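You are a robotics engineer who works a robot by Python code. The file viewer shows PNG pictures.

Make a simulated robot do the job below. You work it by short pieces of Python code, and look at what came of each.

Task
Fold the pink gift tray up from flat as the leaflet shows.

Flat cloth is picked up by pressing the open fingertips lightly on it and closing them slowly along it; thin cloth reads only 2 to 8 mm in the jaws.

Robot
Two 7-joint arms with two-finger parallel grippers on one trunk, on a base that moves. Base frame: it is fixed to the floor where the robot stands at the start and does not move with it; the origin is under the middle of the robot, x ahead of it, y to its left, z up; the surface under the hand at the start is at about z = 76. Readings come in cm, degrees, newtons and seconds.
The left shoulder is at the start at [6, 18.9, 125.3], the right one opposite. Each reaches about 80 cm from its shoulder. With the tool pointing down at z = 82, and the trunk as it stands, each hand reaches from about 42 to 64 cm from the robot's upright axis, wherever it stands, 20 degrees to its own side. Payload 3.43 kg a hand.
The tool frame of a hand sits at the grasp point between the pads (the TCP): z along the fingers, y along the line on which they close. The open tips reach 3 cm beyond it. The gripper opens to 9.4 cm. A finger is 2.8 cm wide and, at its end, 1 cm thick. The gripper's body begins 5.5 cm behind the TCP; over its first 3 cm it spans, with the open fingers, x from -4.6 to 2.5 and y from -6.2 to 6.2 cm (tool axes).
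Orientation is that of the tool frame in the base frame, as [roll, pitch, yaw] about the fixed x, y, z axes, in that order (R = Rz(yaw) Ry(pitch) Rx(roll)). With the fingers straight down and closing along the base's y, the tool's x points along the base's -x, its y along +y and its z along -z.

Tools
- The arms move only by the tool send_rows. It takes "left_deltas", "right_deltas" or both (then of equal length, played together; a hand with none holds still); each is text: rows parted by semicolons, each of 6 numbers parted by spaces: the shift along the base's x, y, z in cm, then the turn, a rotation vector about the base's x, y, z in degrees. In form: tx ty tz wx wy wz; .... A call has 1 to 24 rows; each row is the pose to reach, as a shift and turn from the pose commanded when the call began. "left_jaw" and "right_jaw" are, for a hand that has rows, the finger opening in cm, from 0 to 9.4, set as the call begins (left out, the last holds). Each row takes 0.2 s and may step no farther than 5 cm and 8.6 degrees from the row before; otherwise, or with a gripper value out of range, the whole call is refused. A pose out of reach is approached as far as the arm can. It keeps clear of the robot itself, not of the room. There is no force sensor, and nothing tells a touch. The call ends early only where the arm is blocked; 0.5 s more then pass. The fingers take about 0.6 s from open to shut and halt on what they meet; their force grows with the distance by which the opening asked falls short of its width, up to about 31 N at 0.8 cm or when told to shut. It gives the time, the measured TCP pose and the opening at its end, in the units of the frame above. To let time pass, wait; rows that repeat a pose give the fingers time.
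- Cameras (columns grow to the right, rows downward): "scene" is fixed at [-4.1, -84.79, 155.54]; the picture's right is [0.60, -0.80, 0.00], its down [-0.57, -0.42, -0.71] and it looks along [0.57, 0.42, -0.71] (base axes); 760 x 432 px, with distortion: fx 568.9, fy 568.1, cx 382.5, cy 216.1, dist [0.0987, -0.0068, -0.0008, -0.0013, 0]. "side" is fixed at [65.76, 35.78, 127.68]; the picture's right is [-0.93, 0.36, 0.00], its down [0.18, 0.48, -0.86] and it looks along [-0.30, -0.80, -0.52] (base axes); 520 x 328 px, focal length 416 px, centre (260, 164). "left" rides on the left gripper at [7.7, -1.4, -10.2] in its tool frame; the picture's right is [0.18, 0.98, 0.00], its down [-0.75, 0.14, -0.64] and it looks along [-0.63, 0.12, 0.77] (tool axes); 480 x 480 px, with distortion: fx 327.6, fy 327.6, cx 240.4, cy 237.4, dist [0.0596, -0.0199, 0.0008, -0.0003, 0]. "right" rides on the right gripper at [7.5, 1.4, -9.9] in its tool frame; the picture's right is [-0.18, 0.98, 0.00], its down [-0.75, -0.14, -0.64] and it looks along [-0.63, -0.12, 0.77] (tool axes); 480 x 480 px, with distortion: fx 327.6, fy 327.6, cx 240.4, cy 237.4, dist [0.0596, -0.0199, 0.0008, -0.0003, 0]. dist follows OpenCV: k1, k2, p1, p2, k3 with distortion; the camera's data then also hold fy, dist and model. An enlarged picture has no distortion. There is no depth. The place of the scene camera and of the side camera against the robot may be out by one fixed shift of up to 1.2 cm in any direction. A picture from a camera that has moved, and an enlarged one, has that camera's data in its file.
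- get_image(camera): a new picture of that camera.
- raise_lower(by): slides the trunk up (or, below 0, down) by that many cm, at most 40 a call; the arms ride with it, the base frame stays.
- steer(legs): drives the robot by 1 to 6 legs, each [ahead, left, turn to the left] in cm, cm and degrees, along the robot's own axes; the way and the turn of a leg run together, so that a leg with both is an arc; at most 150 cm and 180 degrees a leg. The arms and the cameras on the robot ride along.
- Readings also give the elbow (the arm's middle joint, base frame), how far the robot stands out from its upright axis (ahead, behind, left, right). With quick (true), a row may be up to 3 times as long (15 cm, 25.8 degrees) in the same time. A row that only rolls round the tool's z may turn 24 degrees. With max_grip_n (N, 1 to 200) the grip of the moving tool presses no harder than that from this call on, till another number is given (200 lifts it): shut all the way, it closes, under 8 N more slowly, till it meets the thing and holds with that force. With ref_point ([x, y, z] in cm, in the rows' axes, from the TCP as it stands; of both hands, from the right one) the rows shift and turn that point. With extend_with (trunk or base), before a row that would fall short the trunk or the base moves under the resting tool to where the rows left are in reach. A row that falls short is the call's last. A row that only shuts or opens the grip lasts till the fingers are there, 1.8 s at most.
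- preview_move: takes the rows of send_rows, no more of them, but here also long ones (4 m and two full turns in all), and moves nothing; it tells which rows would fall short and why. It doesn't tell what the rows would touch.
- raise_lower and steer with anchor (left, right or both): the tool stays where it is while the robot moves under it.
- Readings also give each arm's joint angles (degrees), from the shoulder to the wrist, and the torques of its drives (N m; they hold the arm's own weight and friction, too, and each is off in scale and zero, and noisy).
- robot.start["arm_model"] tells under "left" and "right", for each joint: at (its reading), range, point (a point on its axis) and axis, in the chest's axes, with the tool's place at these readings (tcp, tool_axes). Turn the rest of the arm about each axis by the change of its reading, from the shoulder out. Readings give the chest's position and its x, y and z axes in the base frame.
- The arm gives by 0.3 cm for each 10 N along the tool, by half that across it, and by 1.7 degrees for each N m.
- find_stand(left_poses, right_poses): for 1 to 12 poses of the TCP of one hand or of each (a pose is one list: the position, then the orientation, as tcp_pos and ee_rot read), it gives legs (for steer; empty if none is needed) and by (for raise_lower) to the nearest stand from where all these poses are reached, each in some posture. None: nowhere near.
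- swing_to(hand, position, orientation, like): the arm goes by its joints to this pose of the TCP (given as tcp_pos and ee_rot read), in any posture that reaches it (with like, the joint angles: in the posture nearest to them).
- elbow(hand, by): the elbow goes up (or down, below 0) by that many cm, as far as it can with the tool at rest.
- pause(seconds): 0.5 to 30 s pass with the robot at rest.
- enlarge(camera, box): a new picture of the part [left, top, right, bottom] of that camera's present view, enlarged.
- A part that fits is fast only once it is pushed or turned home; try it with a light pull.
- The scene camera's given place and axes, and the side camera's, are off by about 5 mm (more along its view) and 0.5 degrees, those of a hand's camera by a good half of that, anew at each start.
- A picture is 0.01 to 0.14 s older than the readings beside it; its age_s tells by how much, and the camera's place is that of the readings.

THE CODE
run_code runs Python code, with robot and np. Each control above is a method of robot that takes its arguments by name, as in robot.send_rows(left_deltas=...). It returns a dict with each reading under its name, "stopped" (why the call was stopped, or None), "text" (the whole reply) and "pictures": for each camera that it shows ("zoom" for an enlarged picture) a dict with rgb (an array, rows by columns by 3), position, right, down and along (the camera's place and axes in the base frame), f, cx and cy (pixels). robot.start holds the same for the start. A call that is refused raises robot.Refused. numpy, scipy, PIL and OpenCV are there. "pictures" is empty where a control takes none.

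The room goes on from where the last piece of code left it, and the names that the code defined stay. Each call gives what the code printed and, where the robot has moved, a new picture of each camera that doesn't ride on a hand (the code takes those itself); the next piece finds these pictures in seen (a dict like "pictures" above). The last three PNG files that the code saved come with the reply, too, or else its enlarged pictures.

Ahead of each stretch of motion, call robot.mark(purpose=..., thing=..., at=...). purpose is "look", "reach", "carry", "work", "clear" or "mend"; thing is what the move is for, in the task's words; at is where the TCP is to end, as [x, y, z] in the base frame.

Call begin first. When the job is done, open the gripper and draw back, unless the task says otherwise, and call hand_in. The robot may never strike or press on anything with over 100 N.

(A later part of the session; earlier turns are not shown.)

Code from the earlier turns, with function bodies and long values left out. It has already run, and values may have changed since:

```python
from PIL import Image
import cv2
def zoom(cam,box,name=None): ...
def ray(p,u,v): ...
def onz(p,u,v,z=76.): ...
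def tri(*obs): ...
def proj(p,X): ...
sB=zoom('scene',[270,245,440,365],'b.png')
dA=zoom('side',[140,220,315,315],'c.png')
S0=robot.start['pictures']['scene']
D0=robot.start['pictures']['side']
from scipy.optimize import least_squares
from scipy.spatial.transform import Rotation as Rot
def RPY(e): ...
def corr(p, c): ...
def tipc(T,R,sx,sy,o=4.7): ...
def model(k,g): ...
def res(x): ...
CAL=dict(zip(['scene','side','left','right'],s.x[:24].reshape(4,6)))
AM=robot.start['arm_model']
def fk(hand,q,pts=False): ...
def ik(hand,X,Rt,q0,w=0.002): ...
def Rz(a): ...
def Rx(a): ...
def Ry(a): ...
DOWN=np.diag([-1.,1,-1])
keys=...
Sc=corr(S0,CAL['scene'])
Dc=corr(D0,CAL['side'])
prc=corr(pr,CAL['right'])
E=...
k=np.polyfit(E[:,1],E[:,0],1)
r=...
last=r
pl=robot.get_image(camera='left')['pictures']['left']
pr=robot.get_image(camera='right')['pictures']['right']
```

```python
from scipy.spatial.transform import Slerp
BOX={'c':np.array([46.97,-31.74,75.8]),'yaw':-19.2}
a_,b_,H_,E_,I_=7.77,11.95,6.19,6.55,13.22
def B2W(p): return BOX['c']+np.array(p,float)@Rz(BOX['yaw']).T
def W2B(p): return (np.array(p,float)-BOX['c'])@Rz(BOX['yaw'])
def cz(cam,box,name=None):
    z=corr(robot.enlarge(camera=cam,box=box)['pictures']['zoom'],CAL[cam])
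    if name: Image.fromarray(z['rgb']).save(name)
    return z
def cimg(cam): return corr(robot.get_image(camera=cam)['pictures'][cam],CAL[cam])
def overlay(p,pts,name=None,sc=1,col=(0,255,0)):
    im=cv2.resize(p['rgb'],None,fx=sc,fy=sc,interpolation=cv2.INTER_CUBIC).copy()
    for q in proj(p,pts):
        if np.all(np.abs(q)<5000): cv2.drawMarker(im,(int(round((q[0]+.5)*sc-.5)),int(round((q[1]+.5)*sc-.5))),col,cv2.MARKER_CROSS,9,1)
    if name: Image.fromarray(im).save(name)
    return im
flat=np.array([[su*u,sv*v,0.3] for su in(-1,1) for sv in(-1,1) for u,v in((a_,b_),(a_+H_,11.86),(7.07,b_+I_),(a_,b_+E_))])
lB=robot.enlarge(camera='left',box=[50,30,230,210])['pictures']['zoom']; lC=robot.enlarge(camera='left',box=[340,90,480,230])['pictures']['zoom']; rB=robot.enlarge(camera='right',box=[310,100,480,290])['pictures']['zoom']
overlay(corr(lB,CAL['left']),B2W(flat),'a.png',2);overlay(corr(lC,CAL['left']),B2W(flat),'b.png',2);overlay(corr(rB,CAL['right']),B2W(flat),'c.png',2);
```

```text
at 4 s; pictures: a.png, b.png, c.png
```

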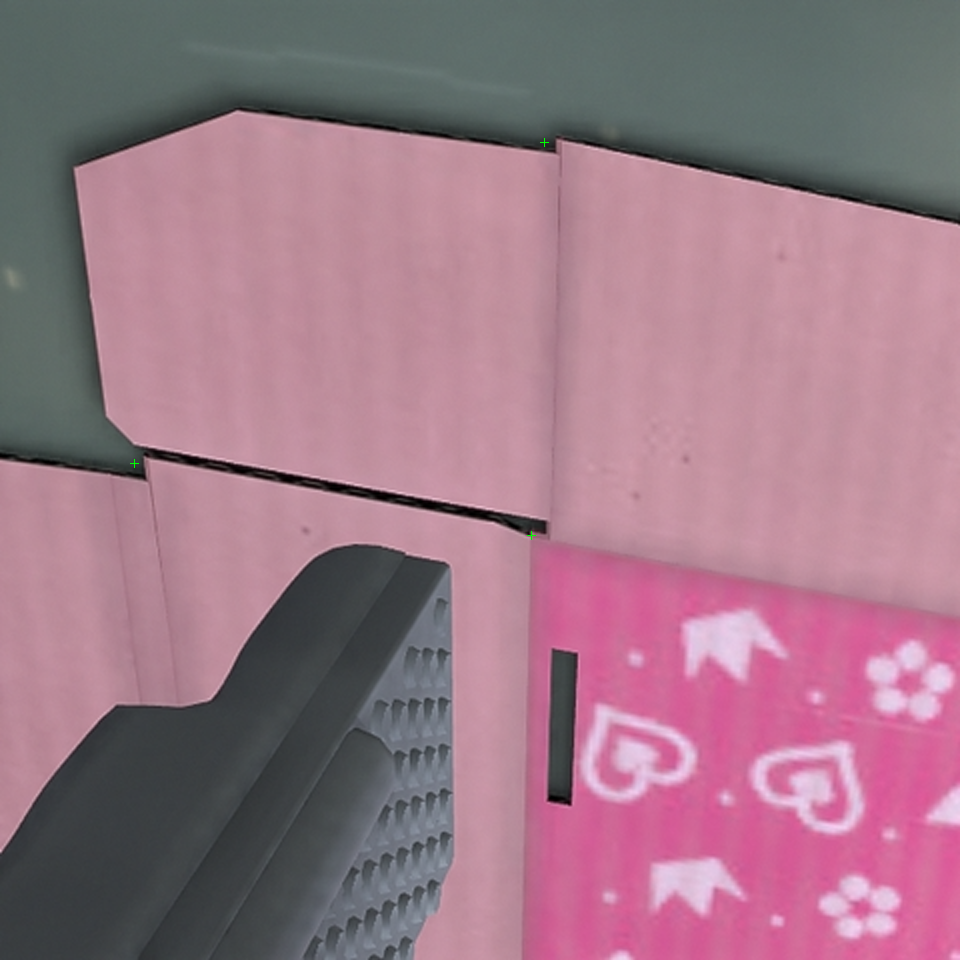

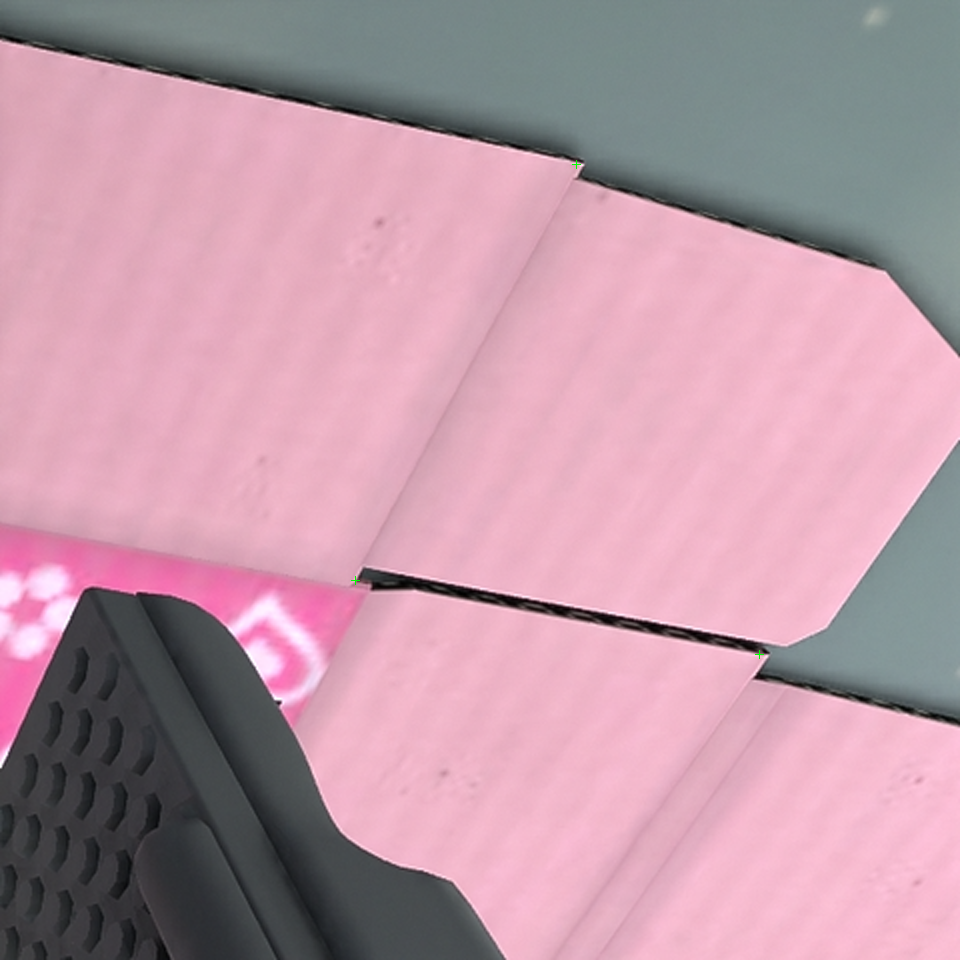

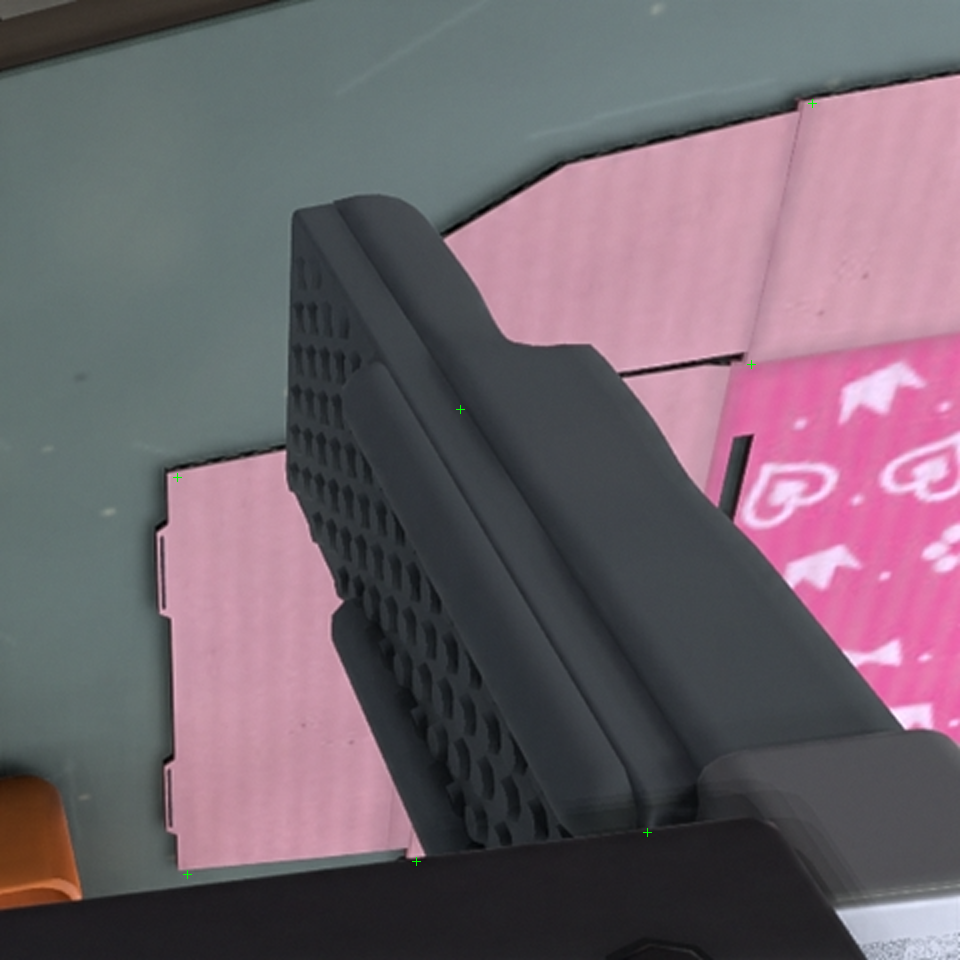

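```python
from scipy.interpolate import PchipInterpolator
CMD={h:(np.array(last[h+'_tcp_pos'],float),RPY(last[h+'_ee_rot'])) for h in('left','right')}
JAW={'left':9.4,'right':9.4}
def pose(pt,R,tool=(0,0,0)):
    # box-frame point pt of the tool-frame point `tool`, box-frame rotation R -> world TCP pose
    Rw=Rz(BOX['yaw'])@R
    return (B2W(pt)-Rw@np.array(tool,float),Rw)
def interp(h,wps,start=None):
    # wps: [(row index, pose)], smooth monotone interpolation from the commanded pose
    p0,R0=start or CMD[h]
    ts=[0]+[w[0] for w in wps]; X=[p0]+[w[1][0] for w in wps]; Rs=[R0]+[w[1][1] for w in wps]
    t=np.arange(1,ts[-1]+1)
    Xi=PchipInterpolator(ts,np.array(X))(t) if len(ts)>2 else np.array([X[0]+(X[1]-X[0])*k/ts[-1] for k in t])
    Ri=Slerp(ts,Rot.from_matrix(np.array(Rs)))(t).as_matrix()
    return [(x,r) for x,r in zip(Xi,Ri)]
def rows(h,ps,start=None):
    p0,R0=start or CMD[h]
    return '; '.join(' '.join('%.3f'%v for v in np.r_[x-p0,Rot.from_matrix(r@R0.T).as_rotvec(degrees=True)]) for x,r in ps)
def steps(h,ps):
    q=[CMD[h]]+list(ps)
    return round(max(np.linalg.norm(q[i+1][0]-q[i][0]) for i in range(len(ps))),2),round(max(np.degrees(Rot.from_matrix(q[i+1][1]@q[i][1].T).magnitude()) for i in range(len(ps))),2)
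def pad(l,r):
    if l and r:
        n=max(len(l),len(r)); l=l+[l[-1]]*(n-len(l)); r=r+[r[-1]]*(n-len(r))
    return l,r
def prev(left=None,right=None):
    left,right=pad(left,right);kw={}
    if left: kw['left_deltas']=rows('left',left);print('L steps',steps('left',left),len(left))
    if right: kw['right_deltas']=rows('right',right);print('R steps',steps('right',right),len(right))
    print(robot.preview_move(**kw)['text'])
def state(r=None):
    r=r or last
    for h in('left','right'):
        p=np.array(r[h+'_tcp_pos']);R=RPY(r[h+'_ee_rot'])
        e=(p-CMD[h][0])@Rz(BOX['yaw']); w=Rot.from_matrix(R@CMD[h][1].T).as_rotvec(degrees=True)@Rz(BOX['yaw'])
        print(h,'tcp(box)',W2B(p),'err',e,'roterr',w,'open',r[h+'_opening'],'q',np.round(r[h+'_joint angles']).astype(int).tolist(),'tq',r[h+'_joint torques'])
    print('t',r['time'],'stopped',r['stopped'],'chest z',r['chest position'][2])
def go(left=None,right=None,lj=None,rj=None,**kw):
    global last
    left,right=pad(left,right)
    if left: kw['left_deltas']=rows('left',left)
    if right: kw['right_deltas']=rows('right',right)
    if lj is not None: kw['left_jaw']=lj
    if rj is not None: kw['right_jaw']=rj
    r=robot.send_rows(**kw);last=r
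    if lj is not None: JAW['left']=lj
    if rj is not None: JAW['right']=rj
    if left: CMD['left']=left[-1]
    if right: CMD['right']=right[-1]
    state(r)
    if r['stopped']: print(r['text'])
    return r
# simple hand model for clearance checks: boxes in tool frame
def hboxes(h,o):
    cy=-1.4 if h=='left' else 1.4
    B=[([-1.4,o/2,0],[1.4,o/2+1,3]),([-1.4,-o/2-1,0],[1.4,-o/2,3]),([-1.5,o/2,-5.5],[1.5,o/2+1.7,0]),([-1.5,-o/2-1.7,-5.5],[1.5,-o/2,0]),
       ([-4.6,-6.2,-8.5],[2.5,6.2,-5.5]),([-4.8,-5.2,-12],[3,5.2,-8.5]),([-4.6,-4.6,-18],[4.6,4.6,-12]),([-5.5,-5.5,-25],[5.5,5.5,-18]),([6.3,cy-2,-13.5],[10.8,cy+2,-9.2])]
    return [(np.array(a,float),np.array(b,float)) for a,b in B]
def hpts(h,ps,o,sel=None):
    out=[]
    for i,(a,b) in enumerate(hboxes(h,o)):
        if sel is not None and i not in sel: continue
        g=np.stack(np.meshgrid(*[np.linspace(a[k],b[k],max(2,int((b[k]-a[k])/1.0)+1)) for k in range(3)]),-1).reshape(-1,3);out.append(g)
    return np.vstack(out)@ps[1].T+ps[0]
def hdist(h,ps,o,X):
    Y=(X-ps[0])@ps[1];return min(np.linalg.norm(np.maximum(np.maximum(a-Y,Y-b),0),axis=1).min() for a,b in hboxes(h,o))
def clear(left=None,right=None,lo=None,ro=None):
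    left=left or [CMD['left']];right=right or [CMD['right']];left,right=pad(left,right)
    return np.array([hdist('right',r,ro or JAW['right'],hpts('left',l,lo or JAW['left'])) for l,r in zip(left,right)])
RHL=Rx(-25)@Rz(-90)@DOWN; RHR=Rx(25)@Rz(90)@DOWN
RN=Ry(-3)@Rz(90)@DOWN
lp=interp('left',[(7,pose([-5,3.5,12],Rx(-14)@Rz(-48)@DOWN)),(13,pose([0,4,2.2],RHL,(1.4,0,3))),(15,pose([0,4,1.0],RHL,(1.4,0,3)))])
rp=interp('right',[(7,pose([-16,-17,15],Rz(48)@DOWN)),(13,pose([-14.7,-4.2,2.8],RN,(0,4.7,3))),(15,pose([-14.7,-3.7,1.2],RN,(0,4.7,3)))])
print(clear(lp,rp,4.5));prev(lp,rp)
```

```text
[15.33 15.01 14.69 14.31 13.89 13.42 12.57 10.81  8.51  6.06  3.86  2.31  1.75  1.41  1.25]
L steps (np.float64(2.47), np.float64(7.23)) 15
R steps (np.float64(3.38), np.float64(7.02)) 15
every row is in reach
at 4 s; pictures: scene, side
```

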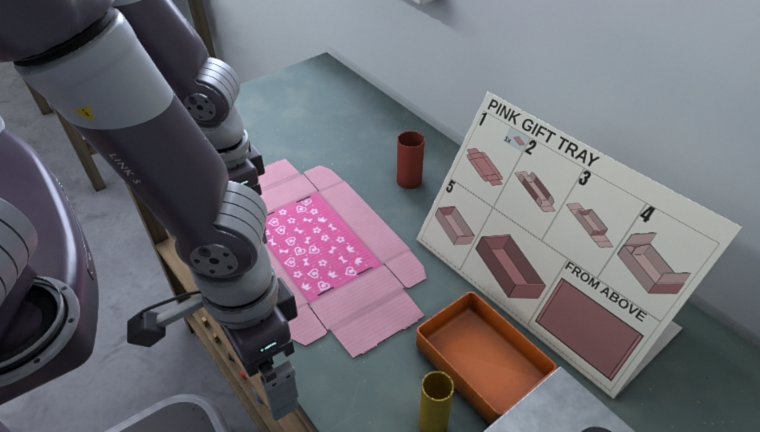

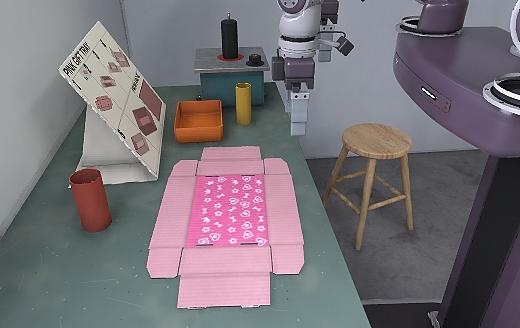

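```python
VW=-4.2
rp=interp('right',[(7,pose([-16,-17,15],Rz(48)@DOWN)),(13,pose([-14.7,VW-.5,2.8],RN,(0,4.7,3))),(15,pose([-14.7,VW,1.2],RN,(0,4.7,3)))])
robot.mark(purpose='reach',thing='tray blank: floor panel (left) and near long wall edge (right)',at=rp[-1][0].tolist())
go(lp,rp,lj=4.5,rj=9.4)
pl=cimg('left');pr=cimg('right')
edge=np.array([[-13.96,v,0.3] for v in np.arange(-11,12,1.)]+[[-7.77,v,0.3] for v in np.arange(-11,12,1.)])
overlay(pr,B2W(np.vstack([flat,edge])),'a.png',2);overlay(pl,B2W(np.vstack([flat,edge])),'b.png',2);
```

```text
left tcp(box) [0.05 4.07 4.4 ] err [0.05 0.08 0.09] roterr [-0.1  -0.09  0.04] open 4.45 q [-8, 49, 53, 50, 49, 34, -124] tq [-0.12, -15.56, -7.23, -3.73, 0.17, 0.21, 0.01]
right tcp(box) [-10.46  -3.99   4.61] err [-0.3   0.21  0.17] roterr [-0.   0.2  0.2] open 9.41 q [-26, 45, 37, 92, -17, 4, -47] tq [-0.68, -10.78, -7.54, -1.28, 0.02, 0.03, -0.12]
t 7.8 stopped None chest z 117.18
at 8 s; pictures: scene, side, a.png, b.png
```

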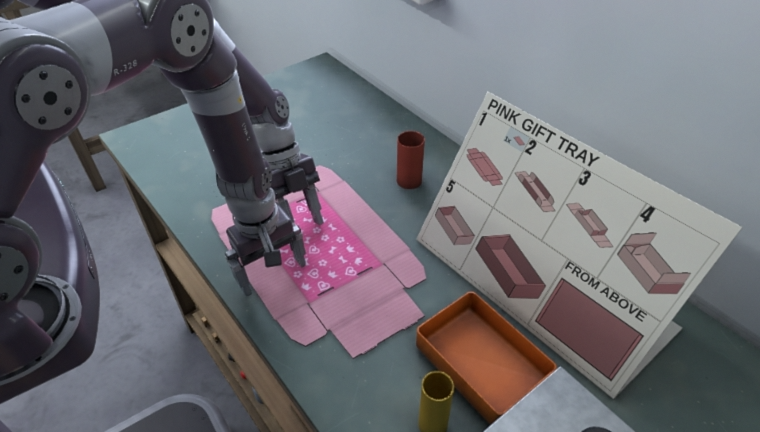

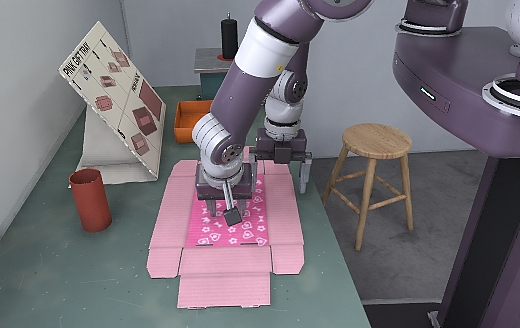

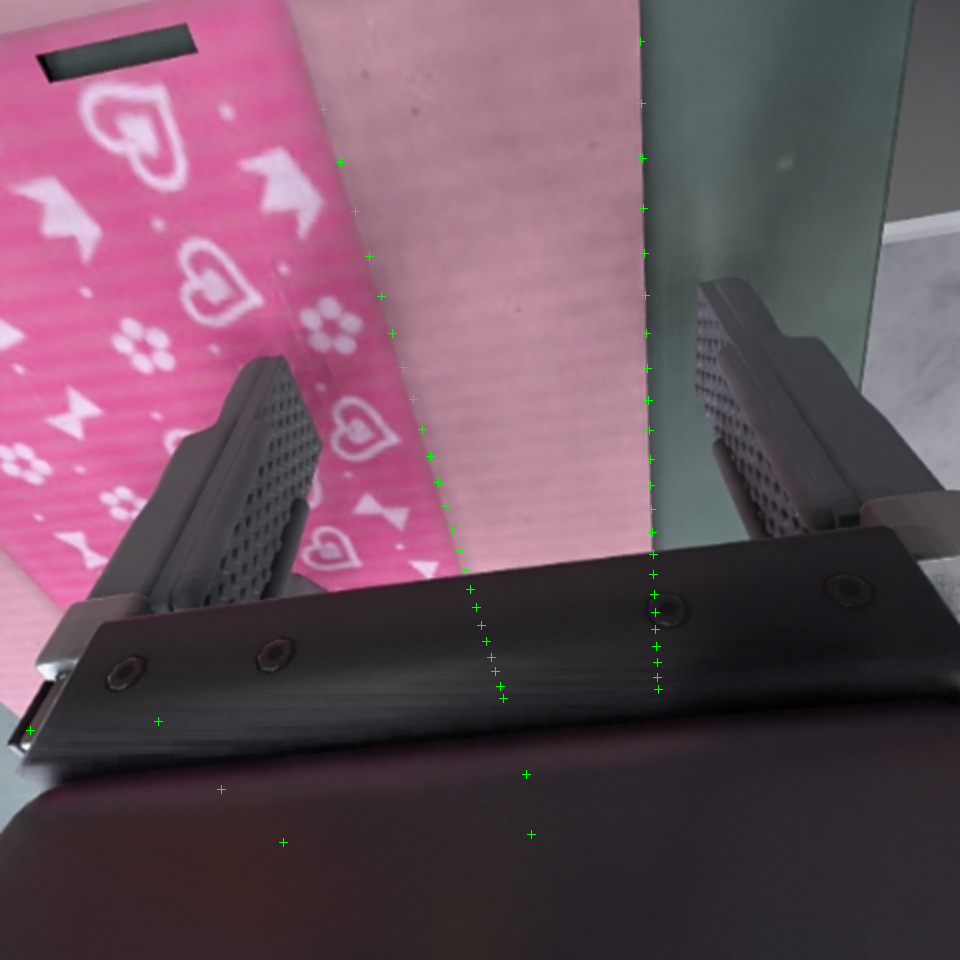

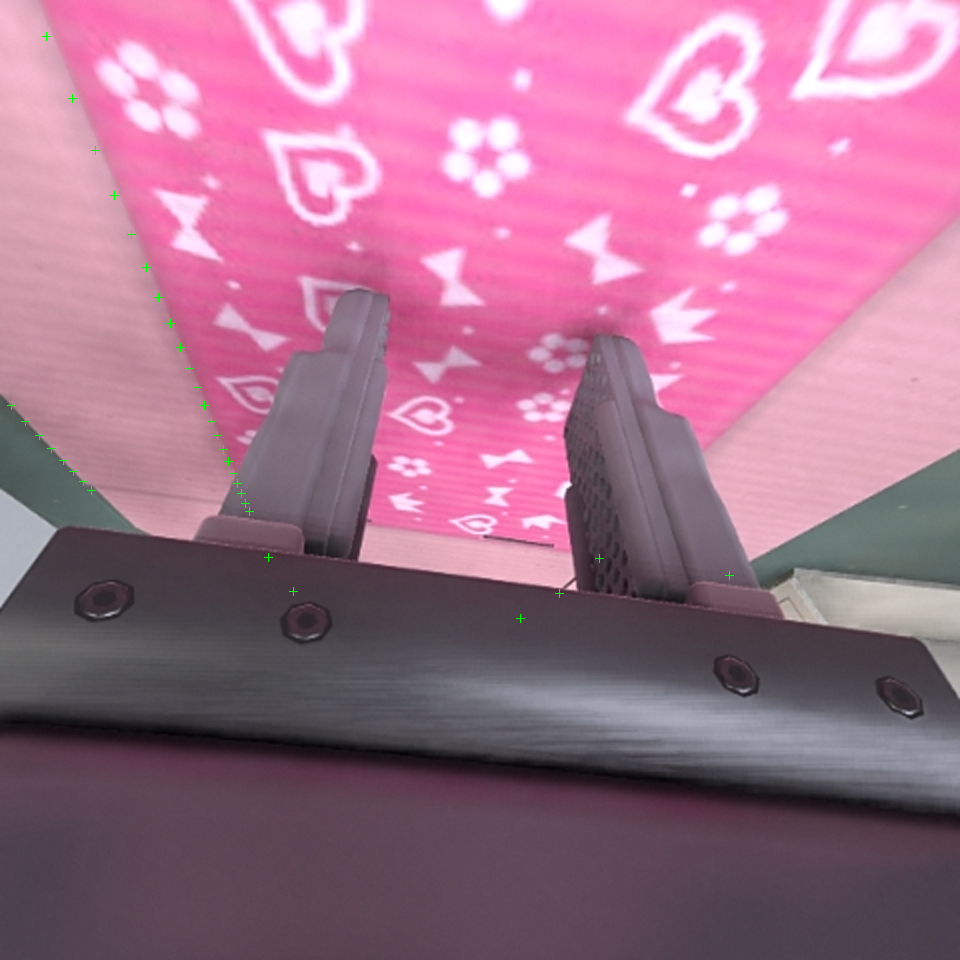

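```python
lp=interp('left',[(2,pose([0,4,0.25],RHL,(1.4,0,3))),(4,pose([0,4,-0.4],RHL,(1.4,0,3)))])
rp=interp('right',[(2,pose([-14.3,VW,0.25],RN,(0,4.7,3))),(4,pose([-14.15,VW,-0.3],RN,(0,4.7,3)))])
robot.mark(purpose='reach',thing='tray blank: hold the floor panel, fingertip down beside the near wall edge',at=rp[-1][0].tolist())
go(lp,rp)
def tp(h,tool,r=None):
    r=r or last; return W2B(np.array(r[h+'_tcp_pos'])+RPY(r[h+'_ee_rot'])@np.array(tool,float))
print('L contact',tp('left',(1.4,0,3)),'R pad',tp('right',(0,4.7,3)),'R inner',tp('right',(0,-4.7,3)))
z=cz('right',[290,100,420,230]);overlay(z,B2W(edge),'a.png',2);
z=cz('side',[270,160,330,200],'b.png')
```

```text
left tcp(box) [0.11 4.24 3.76] err [0.11 0.24 0.85] roterr [-0.4  0.  -0. ] open 4.45 q [-8, 51, 52, 49, 49, 34, -125] tq [2.1, -7.91, -2.36, -1.83, -0.68, -1.71, -0.04]
right tcp(box) [-9.99 -4.07  3.46] err [-0.37  0.13  0.52] roterr [-0.   0.6  0.1] open 9.3 q [-25, 50, 32, 92, -13, 4, -51] tq [-0.76, -5.48, -1.69, 1.49, 0.0, 0.38, -0.02]
t 8.9 stopped None chest z 117.39
L contact [0.11 4.22 0.45] R pad [-14.56  -4.08   0.27] R inner [-5.17 -4.06  0.66]
at 9 s; pictures: scene, side, a.png, b.png
```

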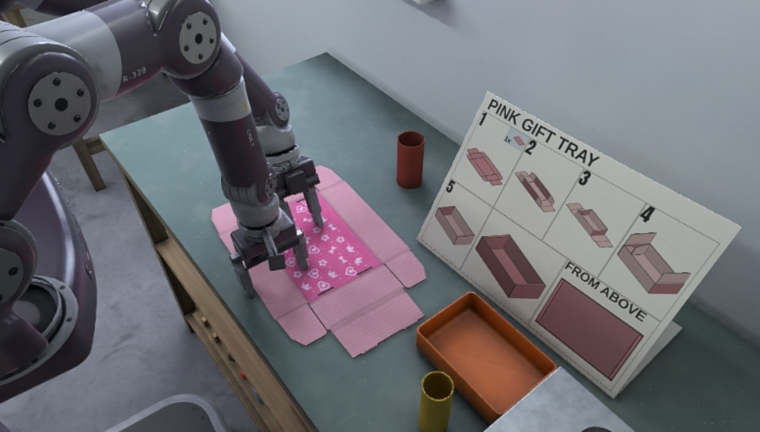

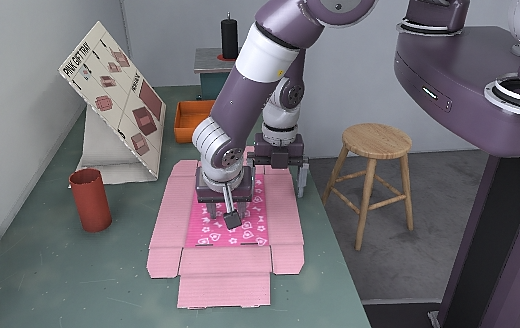

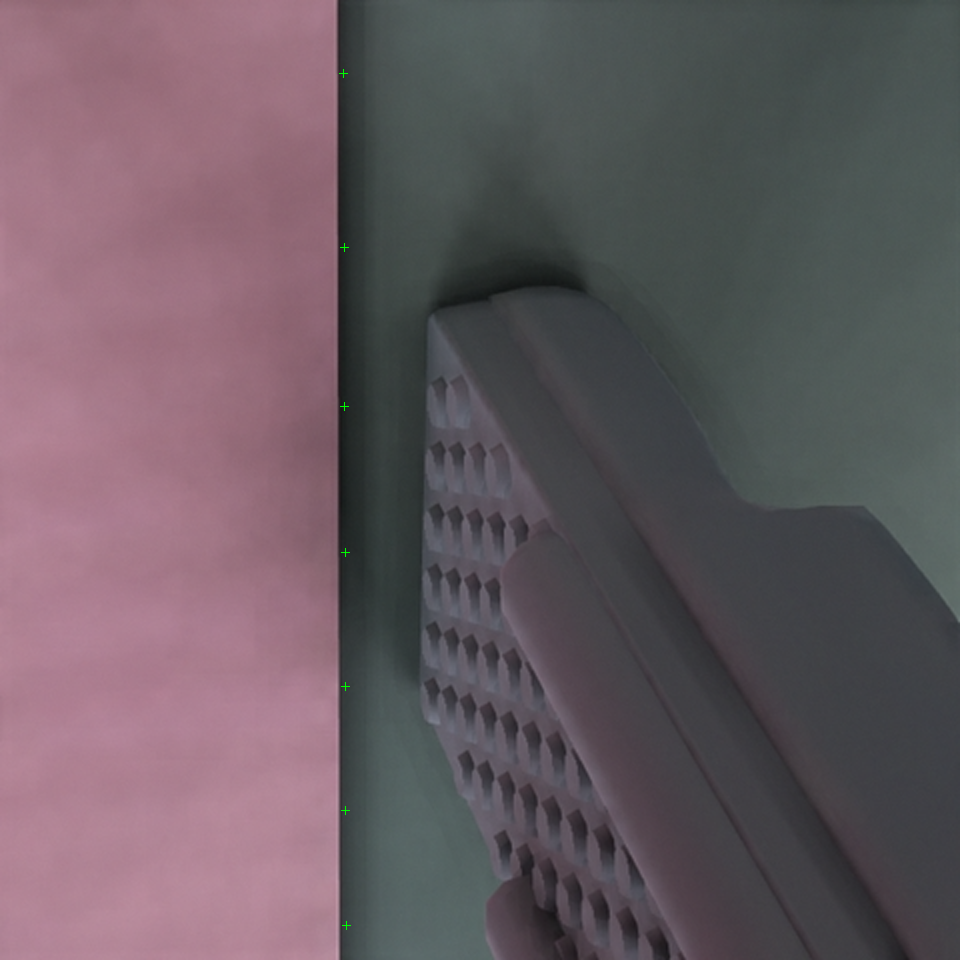

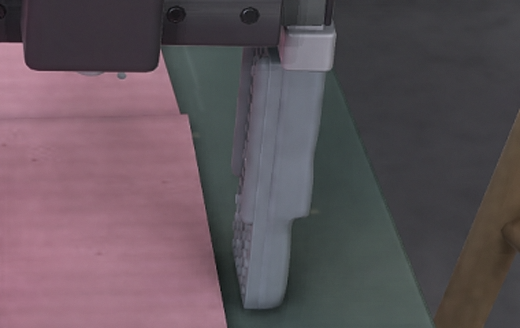

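```python
BOX['c'][2]=76.0
def fixcmd(h,e): CMD[h]=(CMD[h][0]+Rz(BOX['yaw'])@np.array(e,float),CMD[h][1])
fixcmd('right',[-0.3,0.17,0.17]);fixcmd('left',[0.05,0.08,0.09])
def arcw(s,th,d,L=6.16,hz=0.15,dz=-0.1,a=7.77):
    t=np.radians(th);r=L-d
    return np.array([s*(a+r*np.cos(t)-dz*np.sin(t)),0,hz+r*np.sin(t)+dz*np.cos(t)])
VW=-4.1;vv=np.array([0,VW,0]);PADP=(0,4.7,3)
rp=[pose([-14.35,VW,0.02],RN,PADP),pose([-13.95,VW,0.02],RN,PADP),pose([-13.62,VW,0.02],RN,PADP),pose([-13.6,VW,0.05],RN,PADP)]
rp+=[pose(arcw(-1,t,0.32)+vv,RN,PADP) for t in(3,7,12,18,25,32,38,40)]
robot.mark(purpose='work',thing='near long wall of the tray: lift its edge',at=rp[-1][0].tolist())
go(right=rp)
print('R pad',tp('right',PADP))
pr=cimg('right');overlay(pr,B2W(edge),'a.png',2);z=cz('side',[230,130,350,290],'b.png')
```

```text
left tcp(box) [0.02 4.23 3.62] err [-0.03  0.15  0.82] roterr [-0.4 -0.   0.2] open 4.45 q [-8, 51, 52, 49, 49, 34, -124] tq [0.8, -7.77, -2.37, -1.77, -0.54, -1.36, -0.15]
right tcp(box) [-7.69 -4.21  7.01] err [ 0.08 -0.11 -0.06] roterr [0.1 0.  0. ] open 9.41 q [-24, 47, 27, 95, -7, 9, -59] tq [-0.72, -11.4, -7.74, -2.11, -0.02, 0.01, -0.07]
t 12.1 stopped None chest z 117.31
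R pad [-12.23  -4.21   3.77]
at 12 s; pictures: scene, side, a.png, b.png
```

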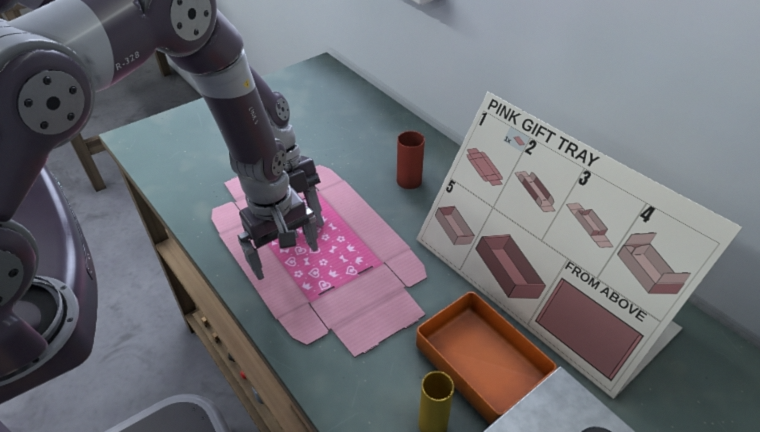

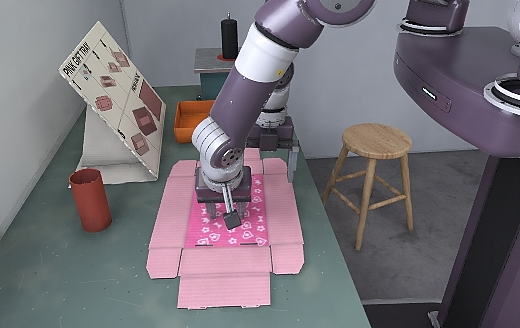

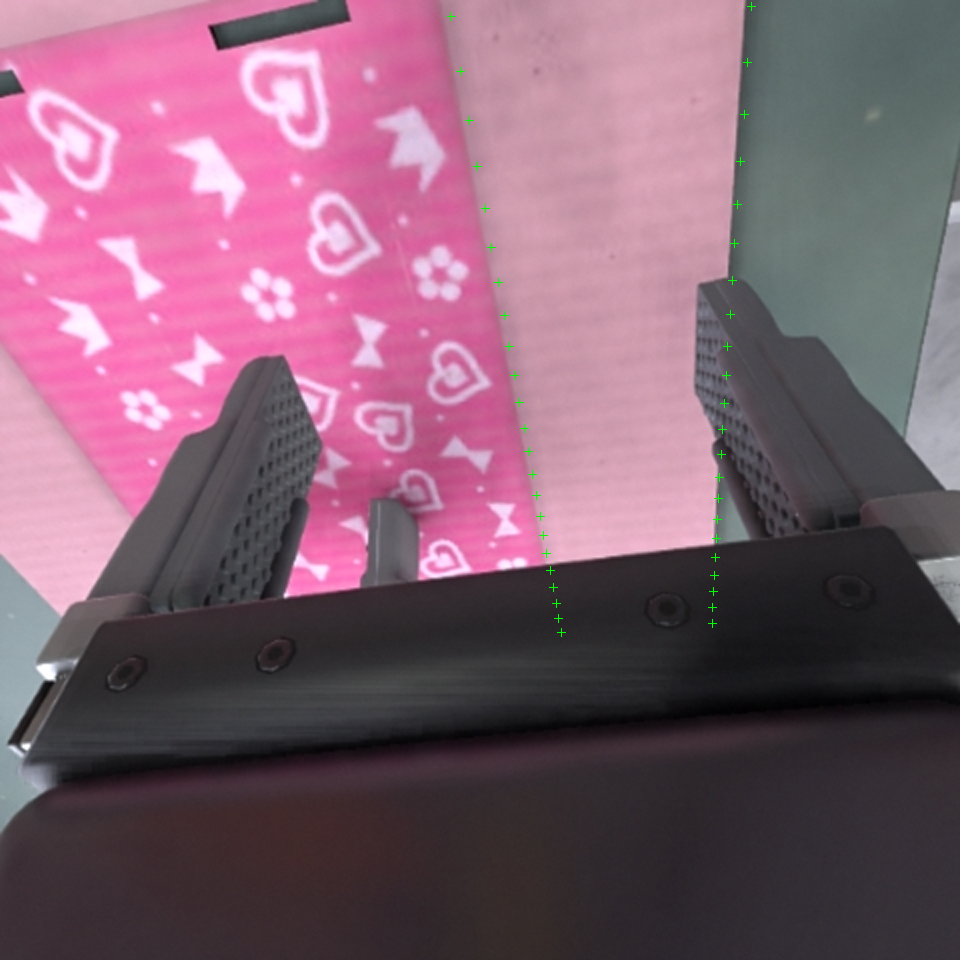

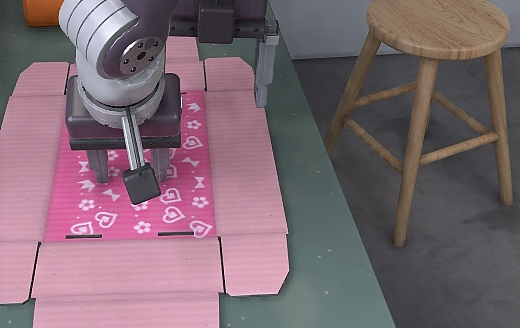

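```python
n1=zoom('side',[140,220,315,315]); n2=zoom('scene',[270,245,440,365]); n3=zoom('side',[160,138,300,200])
def blend(a,b,name,sc=2):
    g1=cv2.cvtColor(a['rgb'],cv2.COLOR_RGB2GRAY);g2=cv2.cvtColor(b['rgb'],cv2.COLOR_RGB2GRAY)
    Image.fromarray(cv2.resize(np.stack([g1,g2,g2],-1),None,fx=sc,fy=sc,interpolation=cv2.INTER_CUBIC)).save(name)
blend(dA,n1,'a.png');blend(sB,n2,'b.png')
def track(a,b,pts,w=14,s=22):
    g1=cv2.cvtColor(a['rgb'],cv2.COLOR_RGB2GRAY).astype(np.float32);g2=cv2.cvtColor(b['rgb'],cv2.COLOR_RGB2GRAY).astype(np.float32);out=[]
    for u,v in pts:
        T=g1[v-w:v+w+1,u-w:u+w+1];y0=max(0,v-w-s);x0=max(0,u-w-s);I=g2[y0:v+w+s+1,x0:u+w+s+1]
        m=cv2.matchTemplate(I,T,cv2.TM_CCOEFF_NORMED);j,i=np.unravel_index(m.argmax(),m.shape)
        dx=dy=0
        if 0<i<m.shape[1]-1: dx=.5*(m[j,i-1]-m[j,i+1])/(m[j,i-1]-2*m[j,i]+m[j,i+1])
        if 0<j<m.shape[0]-1: dy=.5*(m[j-1,i]-m[j+1,i])/(m[j-1,i]-2*m[j,i]+m[j+1,i])
        out.append((x0+i+dx+w,y0+j+dy+w,m.max()))
    return out
for cam,a,b,pts in(('side',dA,n1,[(386,100),(131,105),(487,94),(27,107),(387,274),(111,282),(471,182)]),('scene',sB,n2,[(211,212),(483,69),(91,271),(580,17),(372,407),(631,257),(201,363)])):
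    ac=corr(a,CAL[cam])
    for (u,v),(u2,v2,m) in zip(pts,track(a,b,pts)):
        X=W2B(onz(ac,u,v,76.3));Y=W2B(onz(ac,u2,v2,76.3));print(cam,X[:2],(Y-X)[:2],round(m,2))
```

```text
side [-7.76 12.35] [ 0.05 -0.02] 0.96
side [ 7.63 12.19] [0.04 0.11] 0.97
side [-13.93  12.05] [ 0.04 -0.17] 0.98
side [13.87 12.12] [0.05 0.02] 0.98
side [-7.08 25.39] [-0.04  0.  ] 0.98
side [ 7.07 25.36] [-0.02  0.1 ] 0.95
side [-12.13  19.2 ] [ 0.  -0.1] 0.96
scene [ -7.83 -12.16] [ 0.21 -0.  ] 0.98
scene [  7.73 -12.09] [0.23 0.12] 0.97
scene [-14.02 -11.98] [0.23 0.05] 0.98
scene [ 13.81 -12.  ] [0.2  0.11] 0.99
scene [ -7.1  -25.28] [0.29 0.02] 0.98
scene [  6.98 -25.34] [0.31 0.11] 0.98
scene [-12.19 -19.14] [0.28 0.03] 0.98
at 12 s; pictures: a.png, b.png
```

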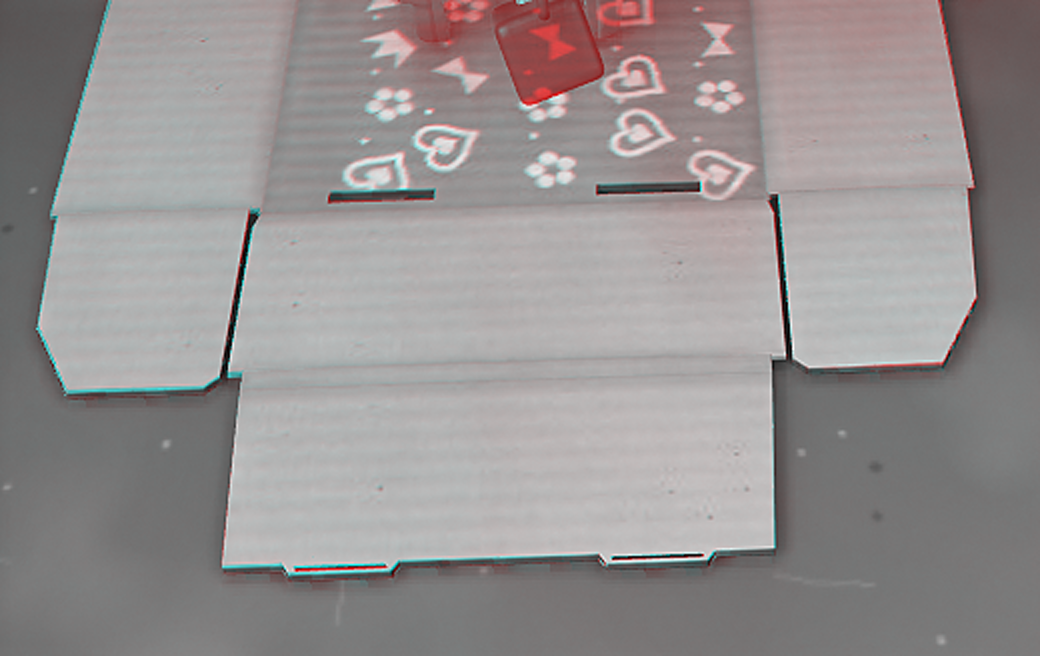

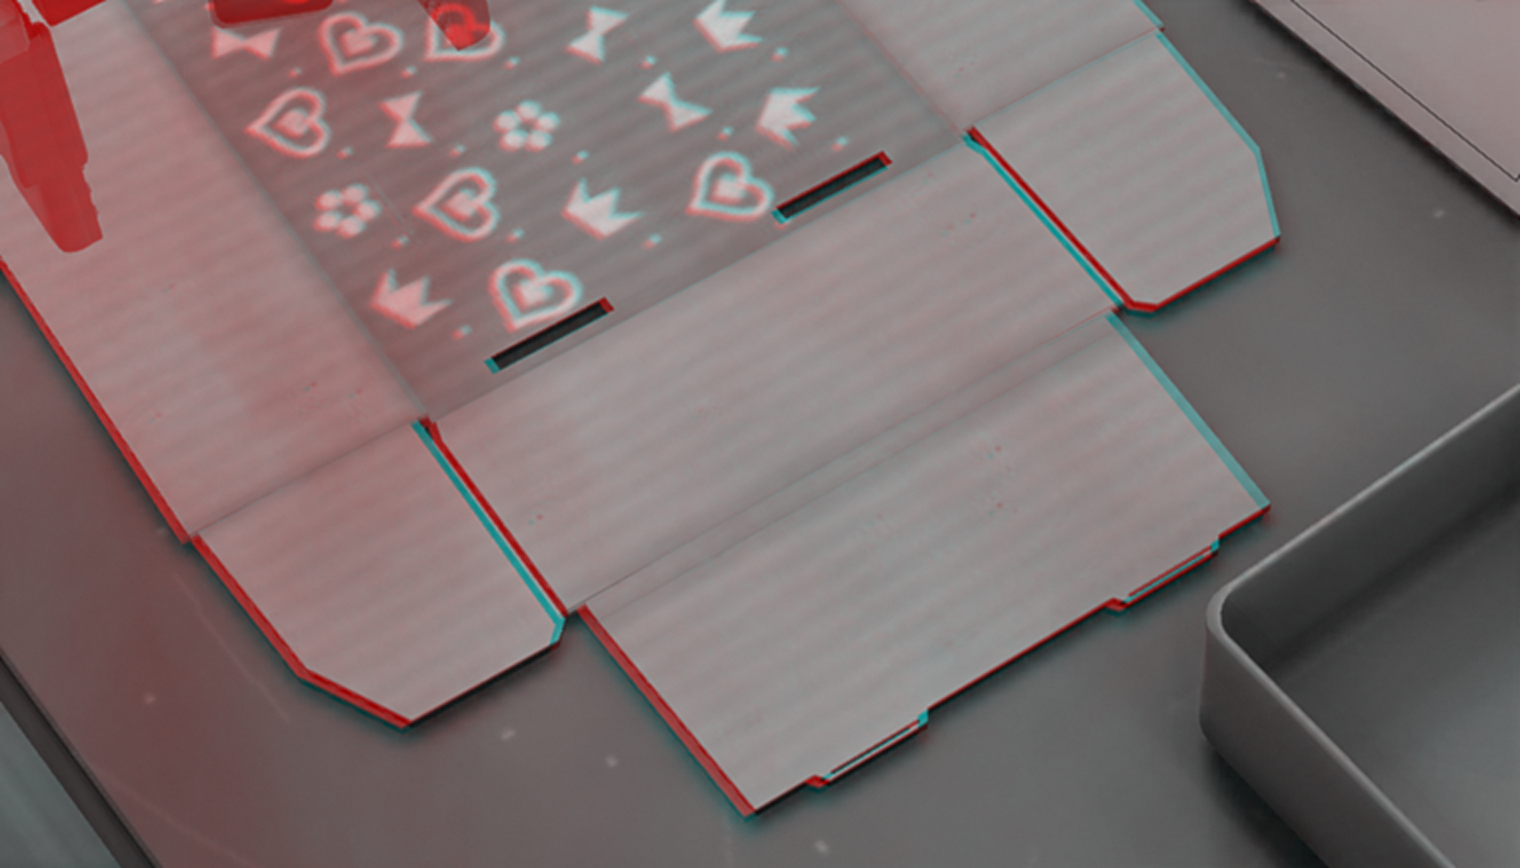

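```python
def movebox(du,dv,dy): BOX['c']=B2W([du,dv,0]);BOX['yaw']+=dy
movebox(0.13,0.05,0.40)
p,R=CMD['left'];lp=[(p+[0,0,-0.2],R),(p+[0,0,-0.4],R)]
rp=interp('right',[(2,pose([-14.3,VW,2.0],RN,PADP)),(4,pose([-14.45,VW,0.1],RN,PADP))])
rp+=[pose([-14.05,VW,-0.03],RN,PADP),pose([-13.6,VW,-0.03],RN,PADP),pose([-13.3,VW,-0.03],RN,PADP)]
robot.mark(purpose='mend',thing='near long wall: take its edge again after it slipped off',at=rp[-1][0].tolist())
go(lp,rp)
print('R pad',tp('right',PADP),'L',tp('left',(1.4,0,3)))
z=cz('right',[290,100,420,230]);overlay(z,B2W(edge),'a.png',2);
z=cz('side',[270,160,330,200],'b.png')
```

```text
left tcp(box) [-0.08  4.19  3.61] err [-0.03  0.16  1.21] roterr [-0.4  -0.18  0.19] open 4.45 q [-8, 51, 52, 49, 49, 34, -124] tq [0.48, -2.71, 1.5, 1.12, -1.09, -1.13, -0.15]
right tcp(box) [-9.47 -4.29  3.1 ] err [-0.71 -0.19 -0.11] roterr [ 0.1  1.  -0.1] open 9.41 q [-24, 53, 28, 93, -9, 5, -57] tq [1.86, -12.93, -10.07, -5.13, -0.38, -1.59, -0.15]
t 13.8 stopped None chest z 117.34
R pad [-14.07  -4.27  -0.06] L [-0.07  4.17  0.3 ]
at 14 s; pictures: scene, side, a.png, b.png
```

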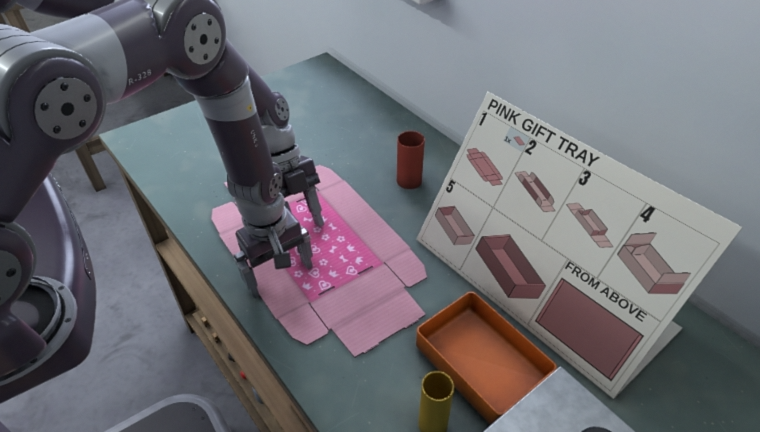

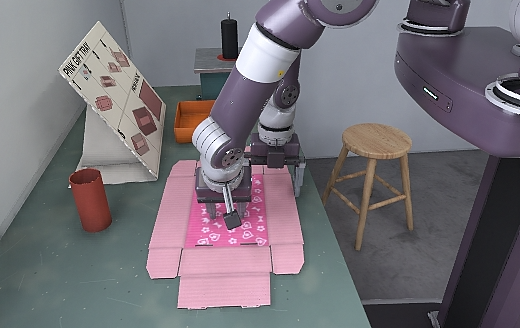

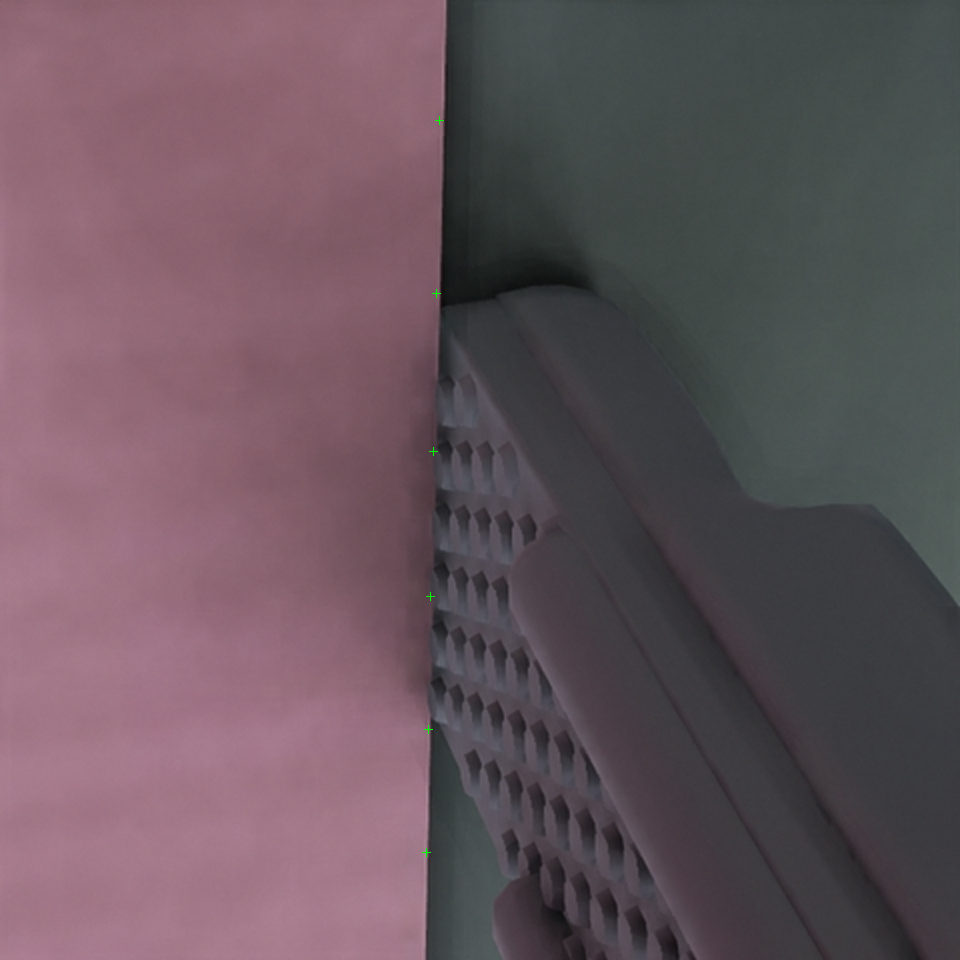

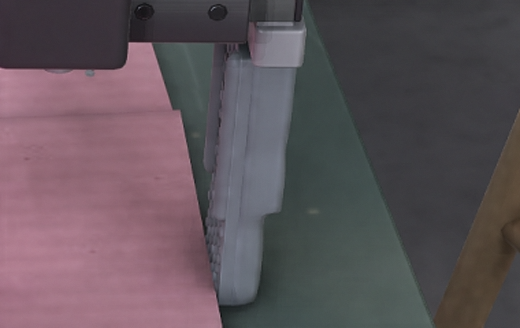

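```python
rp=[pose(arcw(-1,t,0.0,L=6.2,dz=-0.18)+vv+[d,0,0],RN,PADP) for t,d in((4,.72),(10,.72),(18,.7),(27,.65),(35,.6),(40,.55))]
robot.mark(purpose='work',thing='near long wall of the tray: lift its edge',at=rp[-1][0].tolist())
go(right=rp)
print('R pad',tp('right',PADP))
pr=cimg('right');overlay(pr,B2W(edge),'a.png',2);z=cz('side',[230,130,350,290],'b.png')
```

```text
left tcp(box) [0.41 4.27 3.6 ] err [0.46 0.24 1.2 ] roterr [-0.2  -0.09  0.64] open 4.43 q [-8, 50, 52, 49, 49, 34, -124] tq [-0.45, -13.48, -5.79, -3.13, 0.17, 0.23, 0.06]
right tcp(box) [-8.54 -4.3   4.9 ] err [-0.99 -0.2  -2.34] roterr [-0.2  0.8  0.4] open 9.41 q [-24, 49, 28, 94, -10, 7, -57] tq [-0.97, -11.79, -7.24, -1.42, -0.07, -0.06, -0.09]
t 15.1 stopped stopped in row 5 (left hand): the arm was blocked; the commanded pose is now the measured one chest z 117.26
time: 15.1
left_tcp_pos: [48.87, -27.82, 79.6]
left_ee_rot: [179.9, 25.2, 71.4]
left_opening: 4.43
left_joint angles: [-8.0, 50.5, 52.2, 49.0, 48.8, 34.0, -124.1]
left_joint torques: [-0.45, -13.48, -5.79, -3.13, 0.17, 0.23, 0.06]
left_elbow: [37.26, -12.43, 120.36]
right_tcp_pos: [37.64, -33.05, 80.9]
right_ee_rot: [-177.8, -0.2, -108.4]
right_opening: 9.41
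right_joint angles: [-24.0, 49.4, 28.1, 93.8, -9.6, 6.6, -57.0]
right_joint torques: [-0.97, -11.79, -7.24, -1.42, -0.07, -0.06, -0.09]
right_elbow: [29.17, -33.25, 127.65]
right joints allow a turn about the tool's z of: [230.0, -130.0]
trunk travel left (down, up): [-74.5, 24.5]
robot x, y, heading: [0.83, -16.03, -18.8]
stands out: [54.1, 25.8, 26.7, 27.5]
chest position: [1.76, -16.03, 117.26]
chest axes: [[0.9455, -0.3256, -0.0023], [0.3256, 0.9455, -0.0004], [0.0023, -0.0004, 1.0]]
stopped in row 5 (left hand): the arm was blocked; the commanded pose is now the measured one
R pad [-13.12  -4.34   1.72]
at 15 s; pictures: scene, side, a.png, b.png
```

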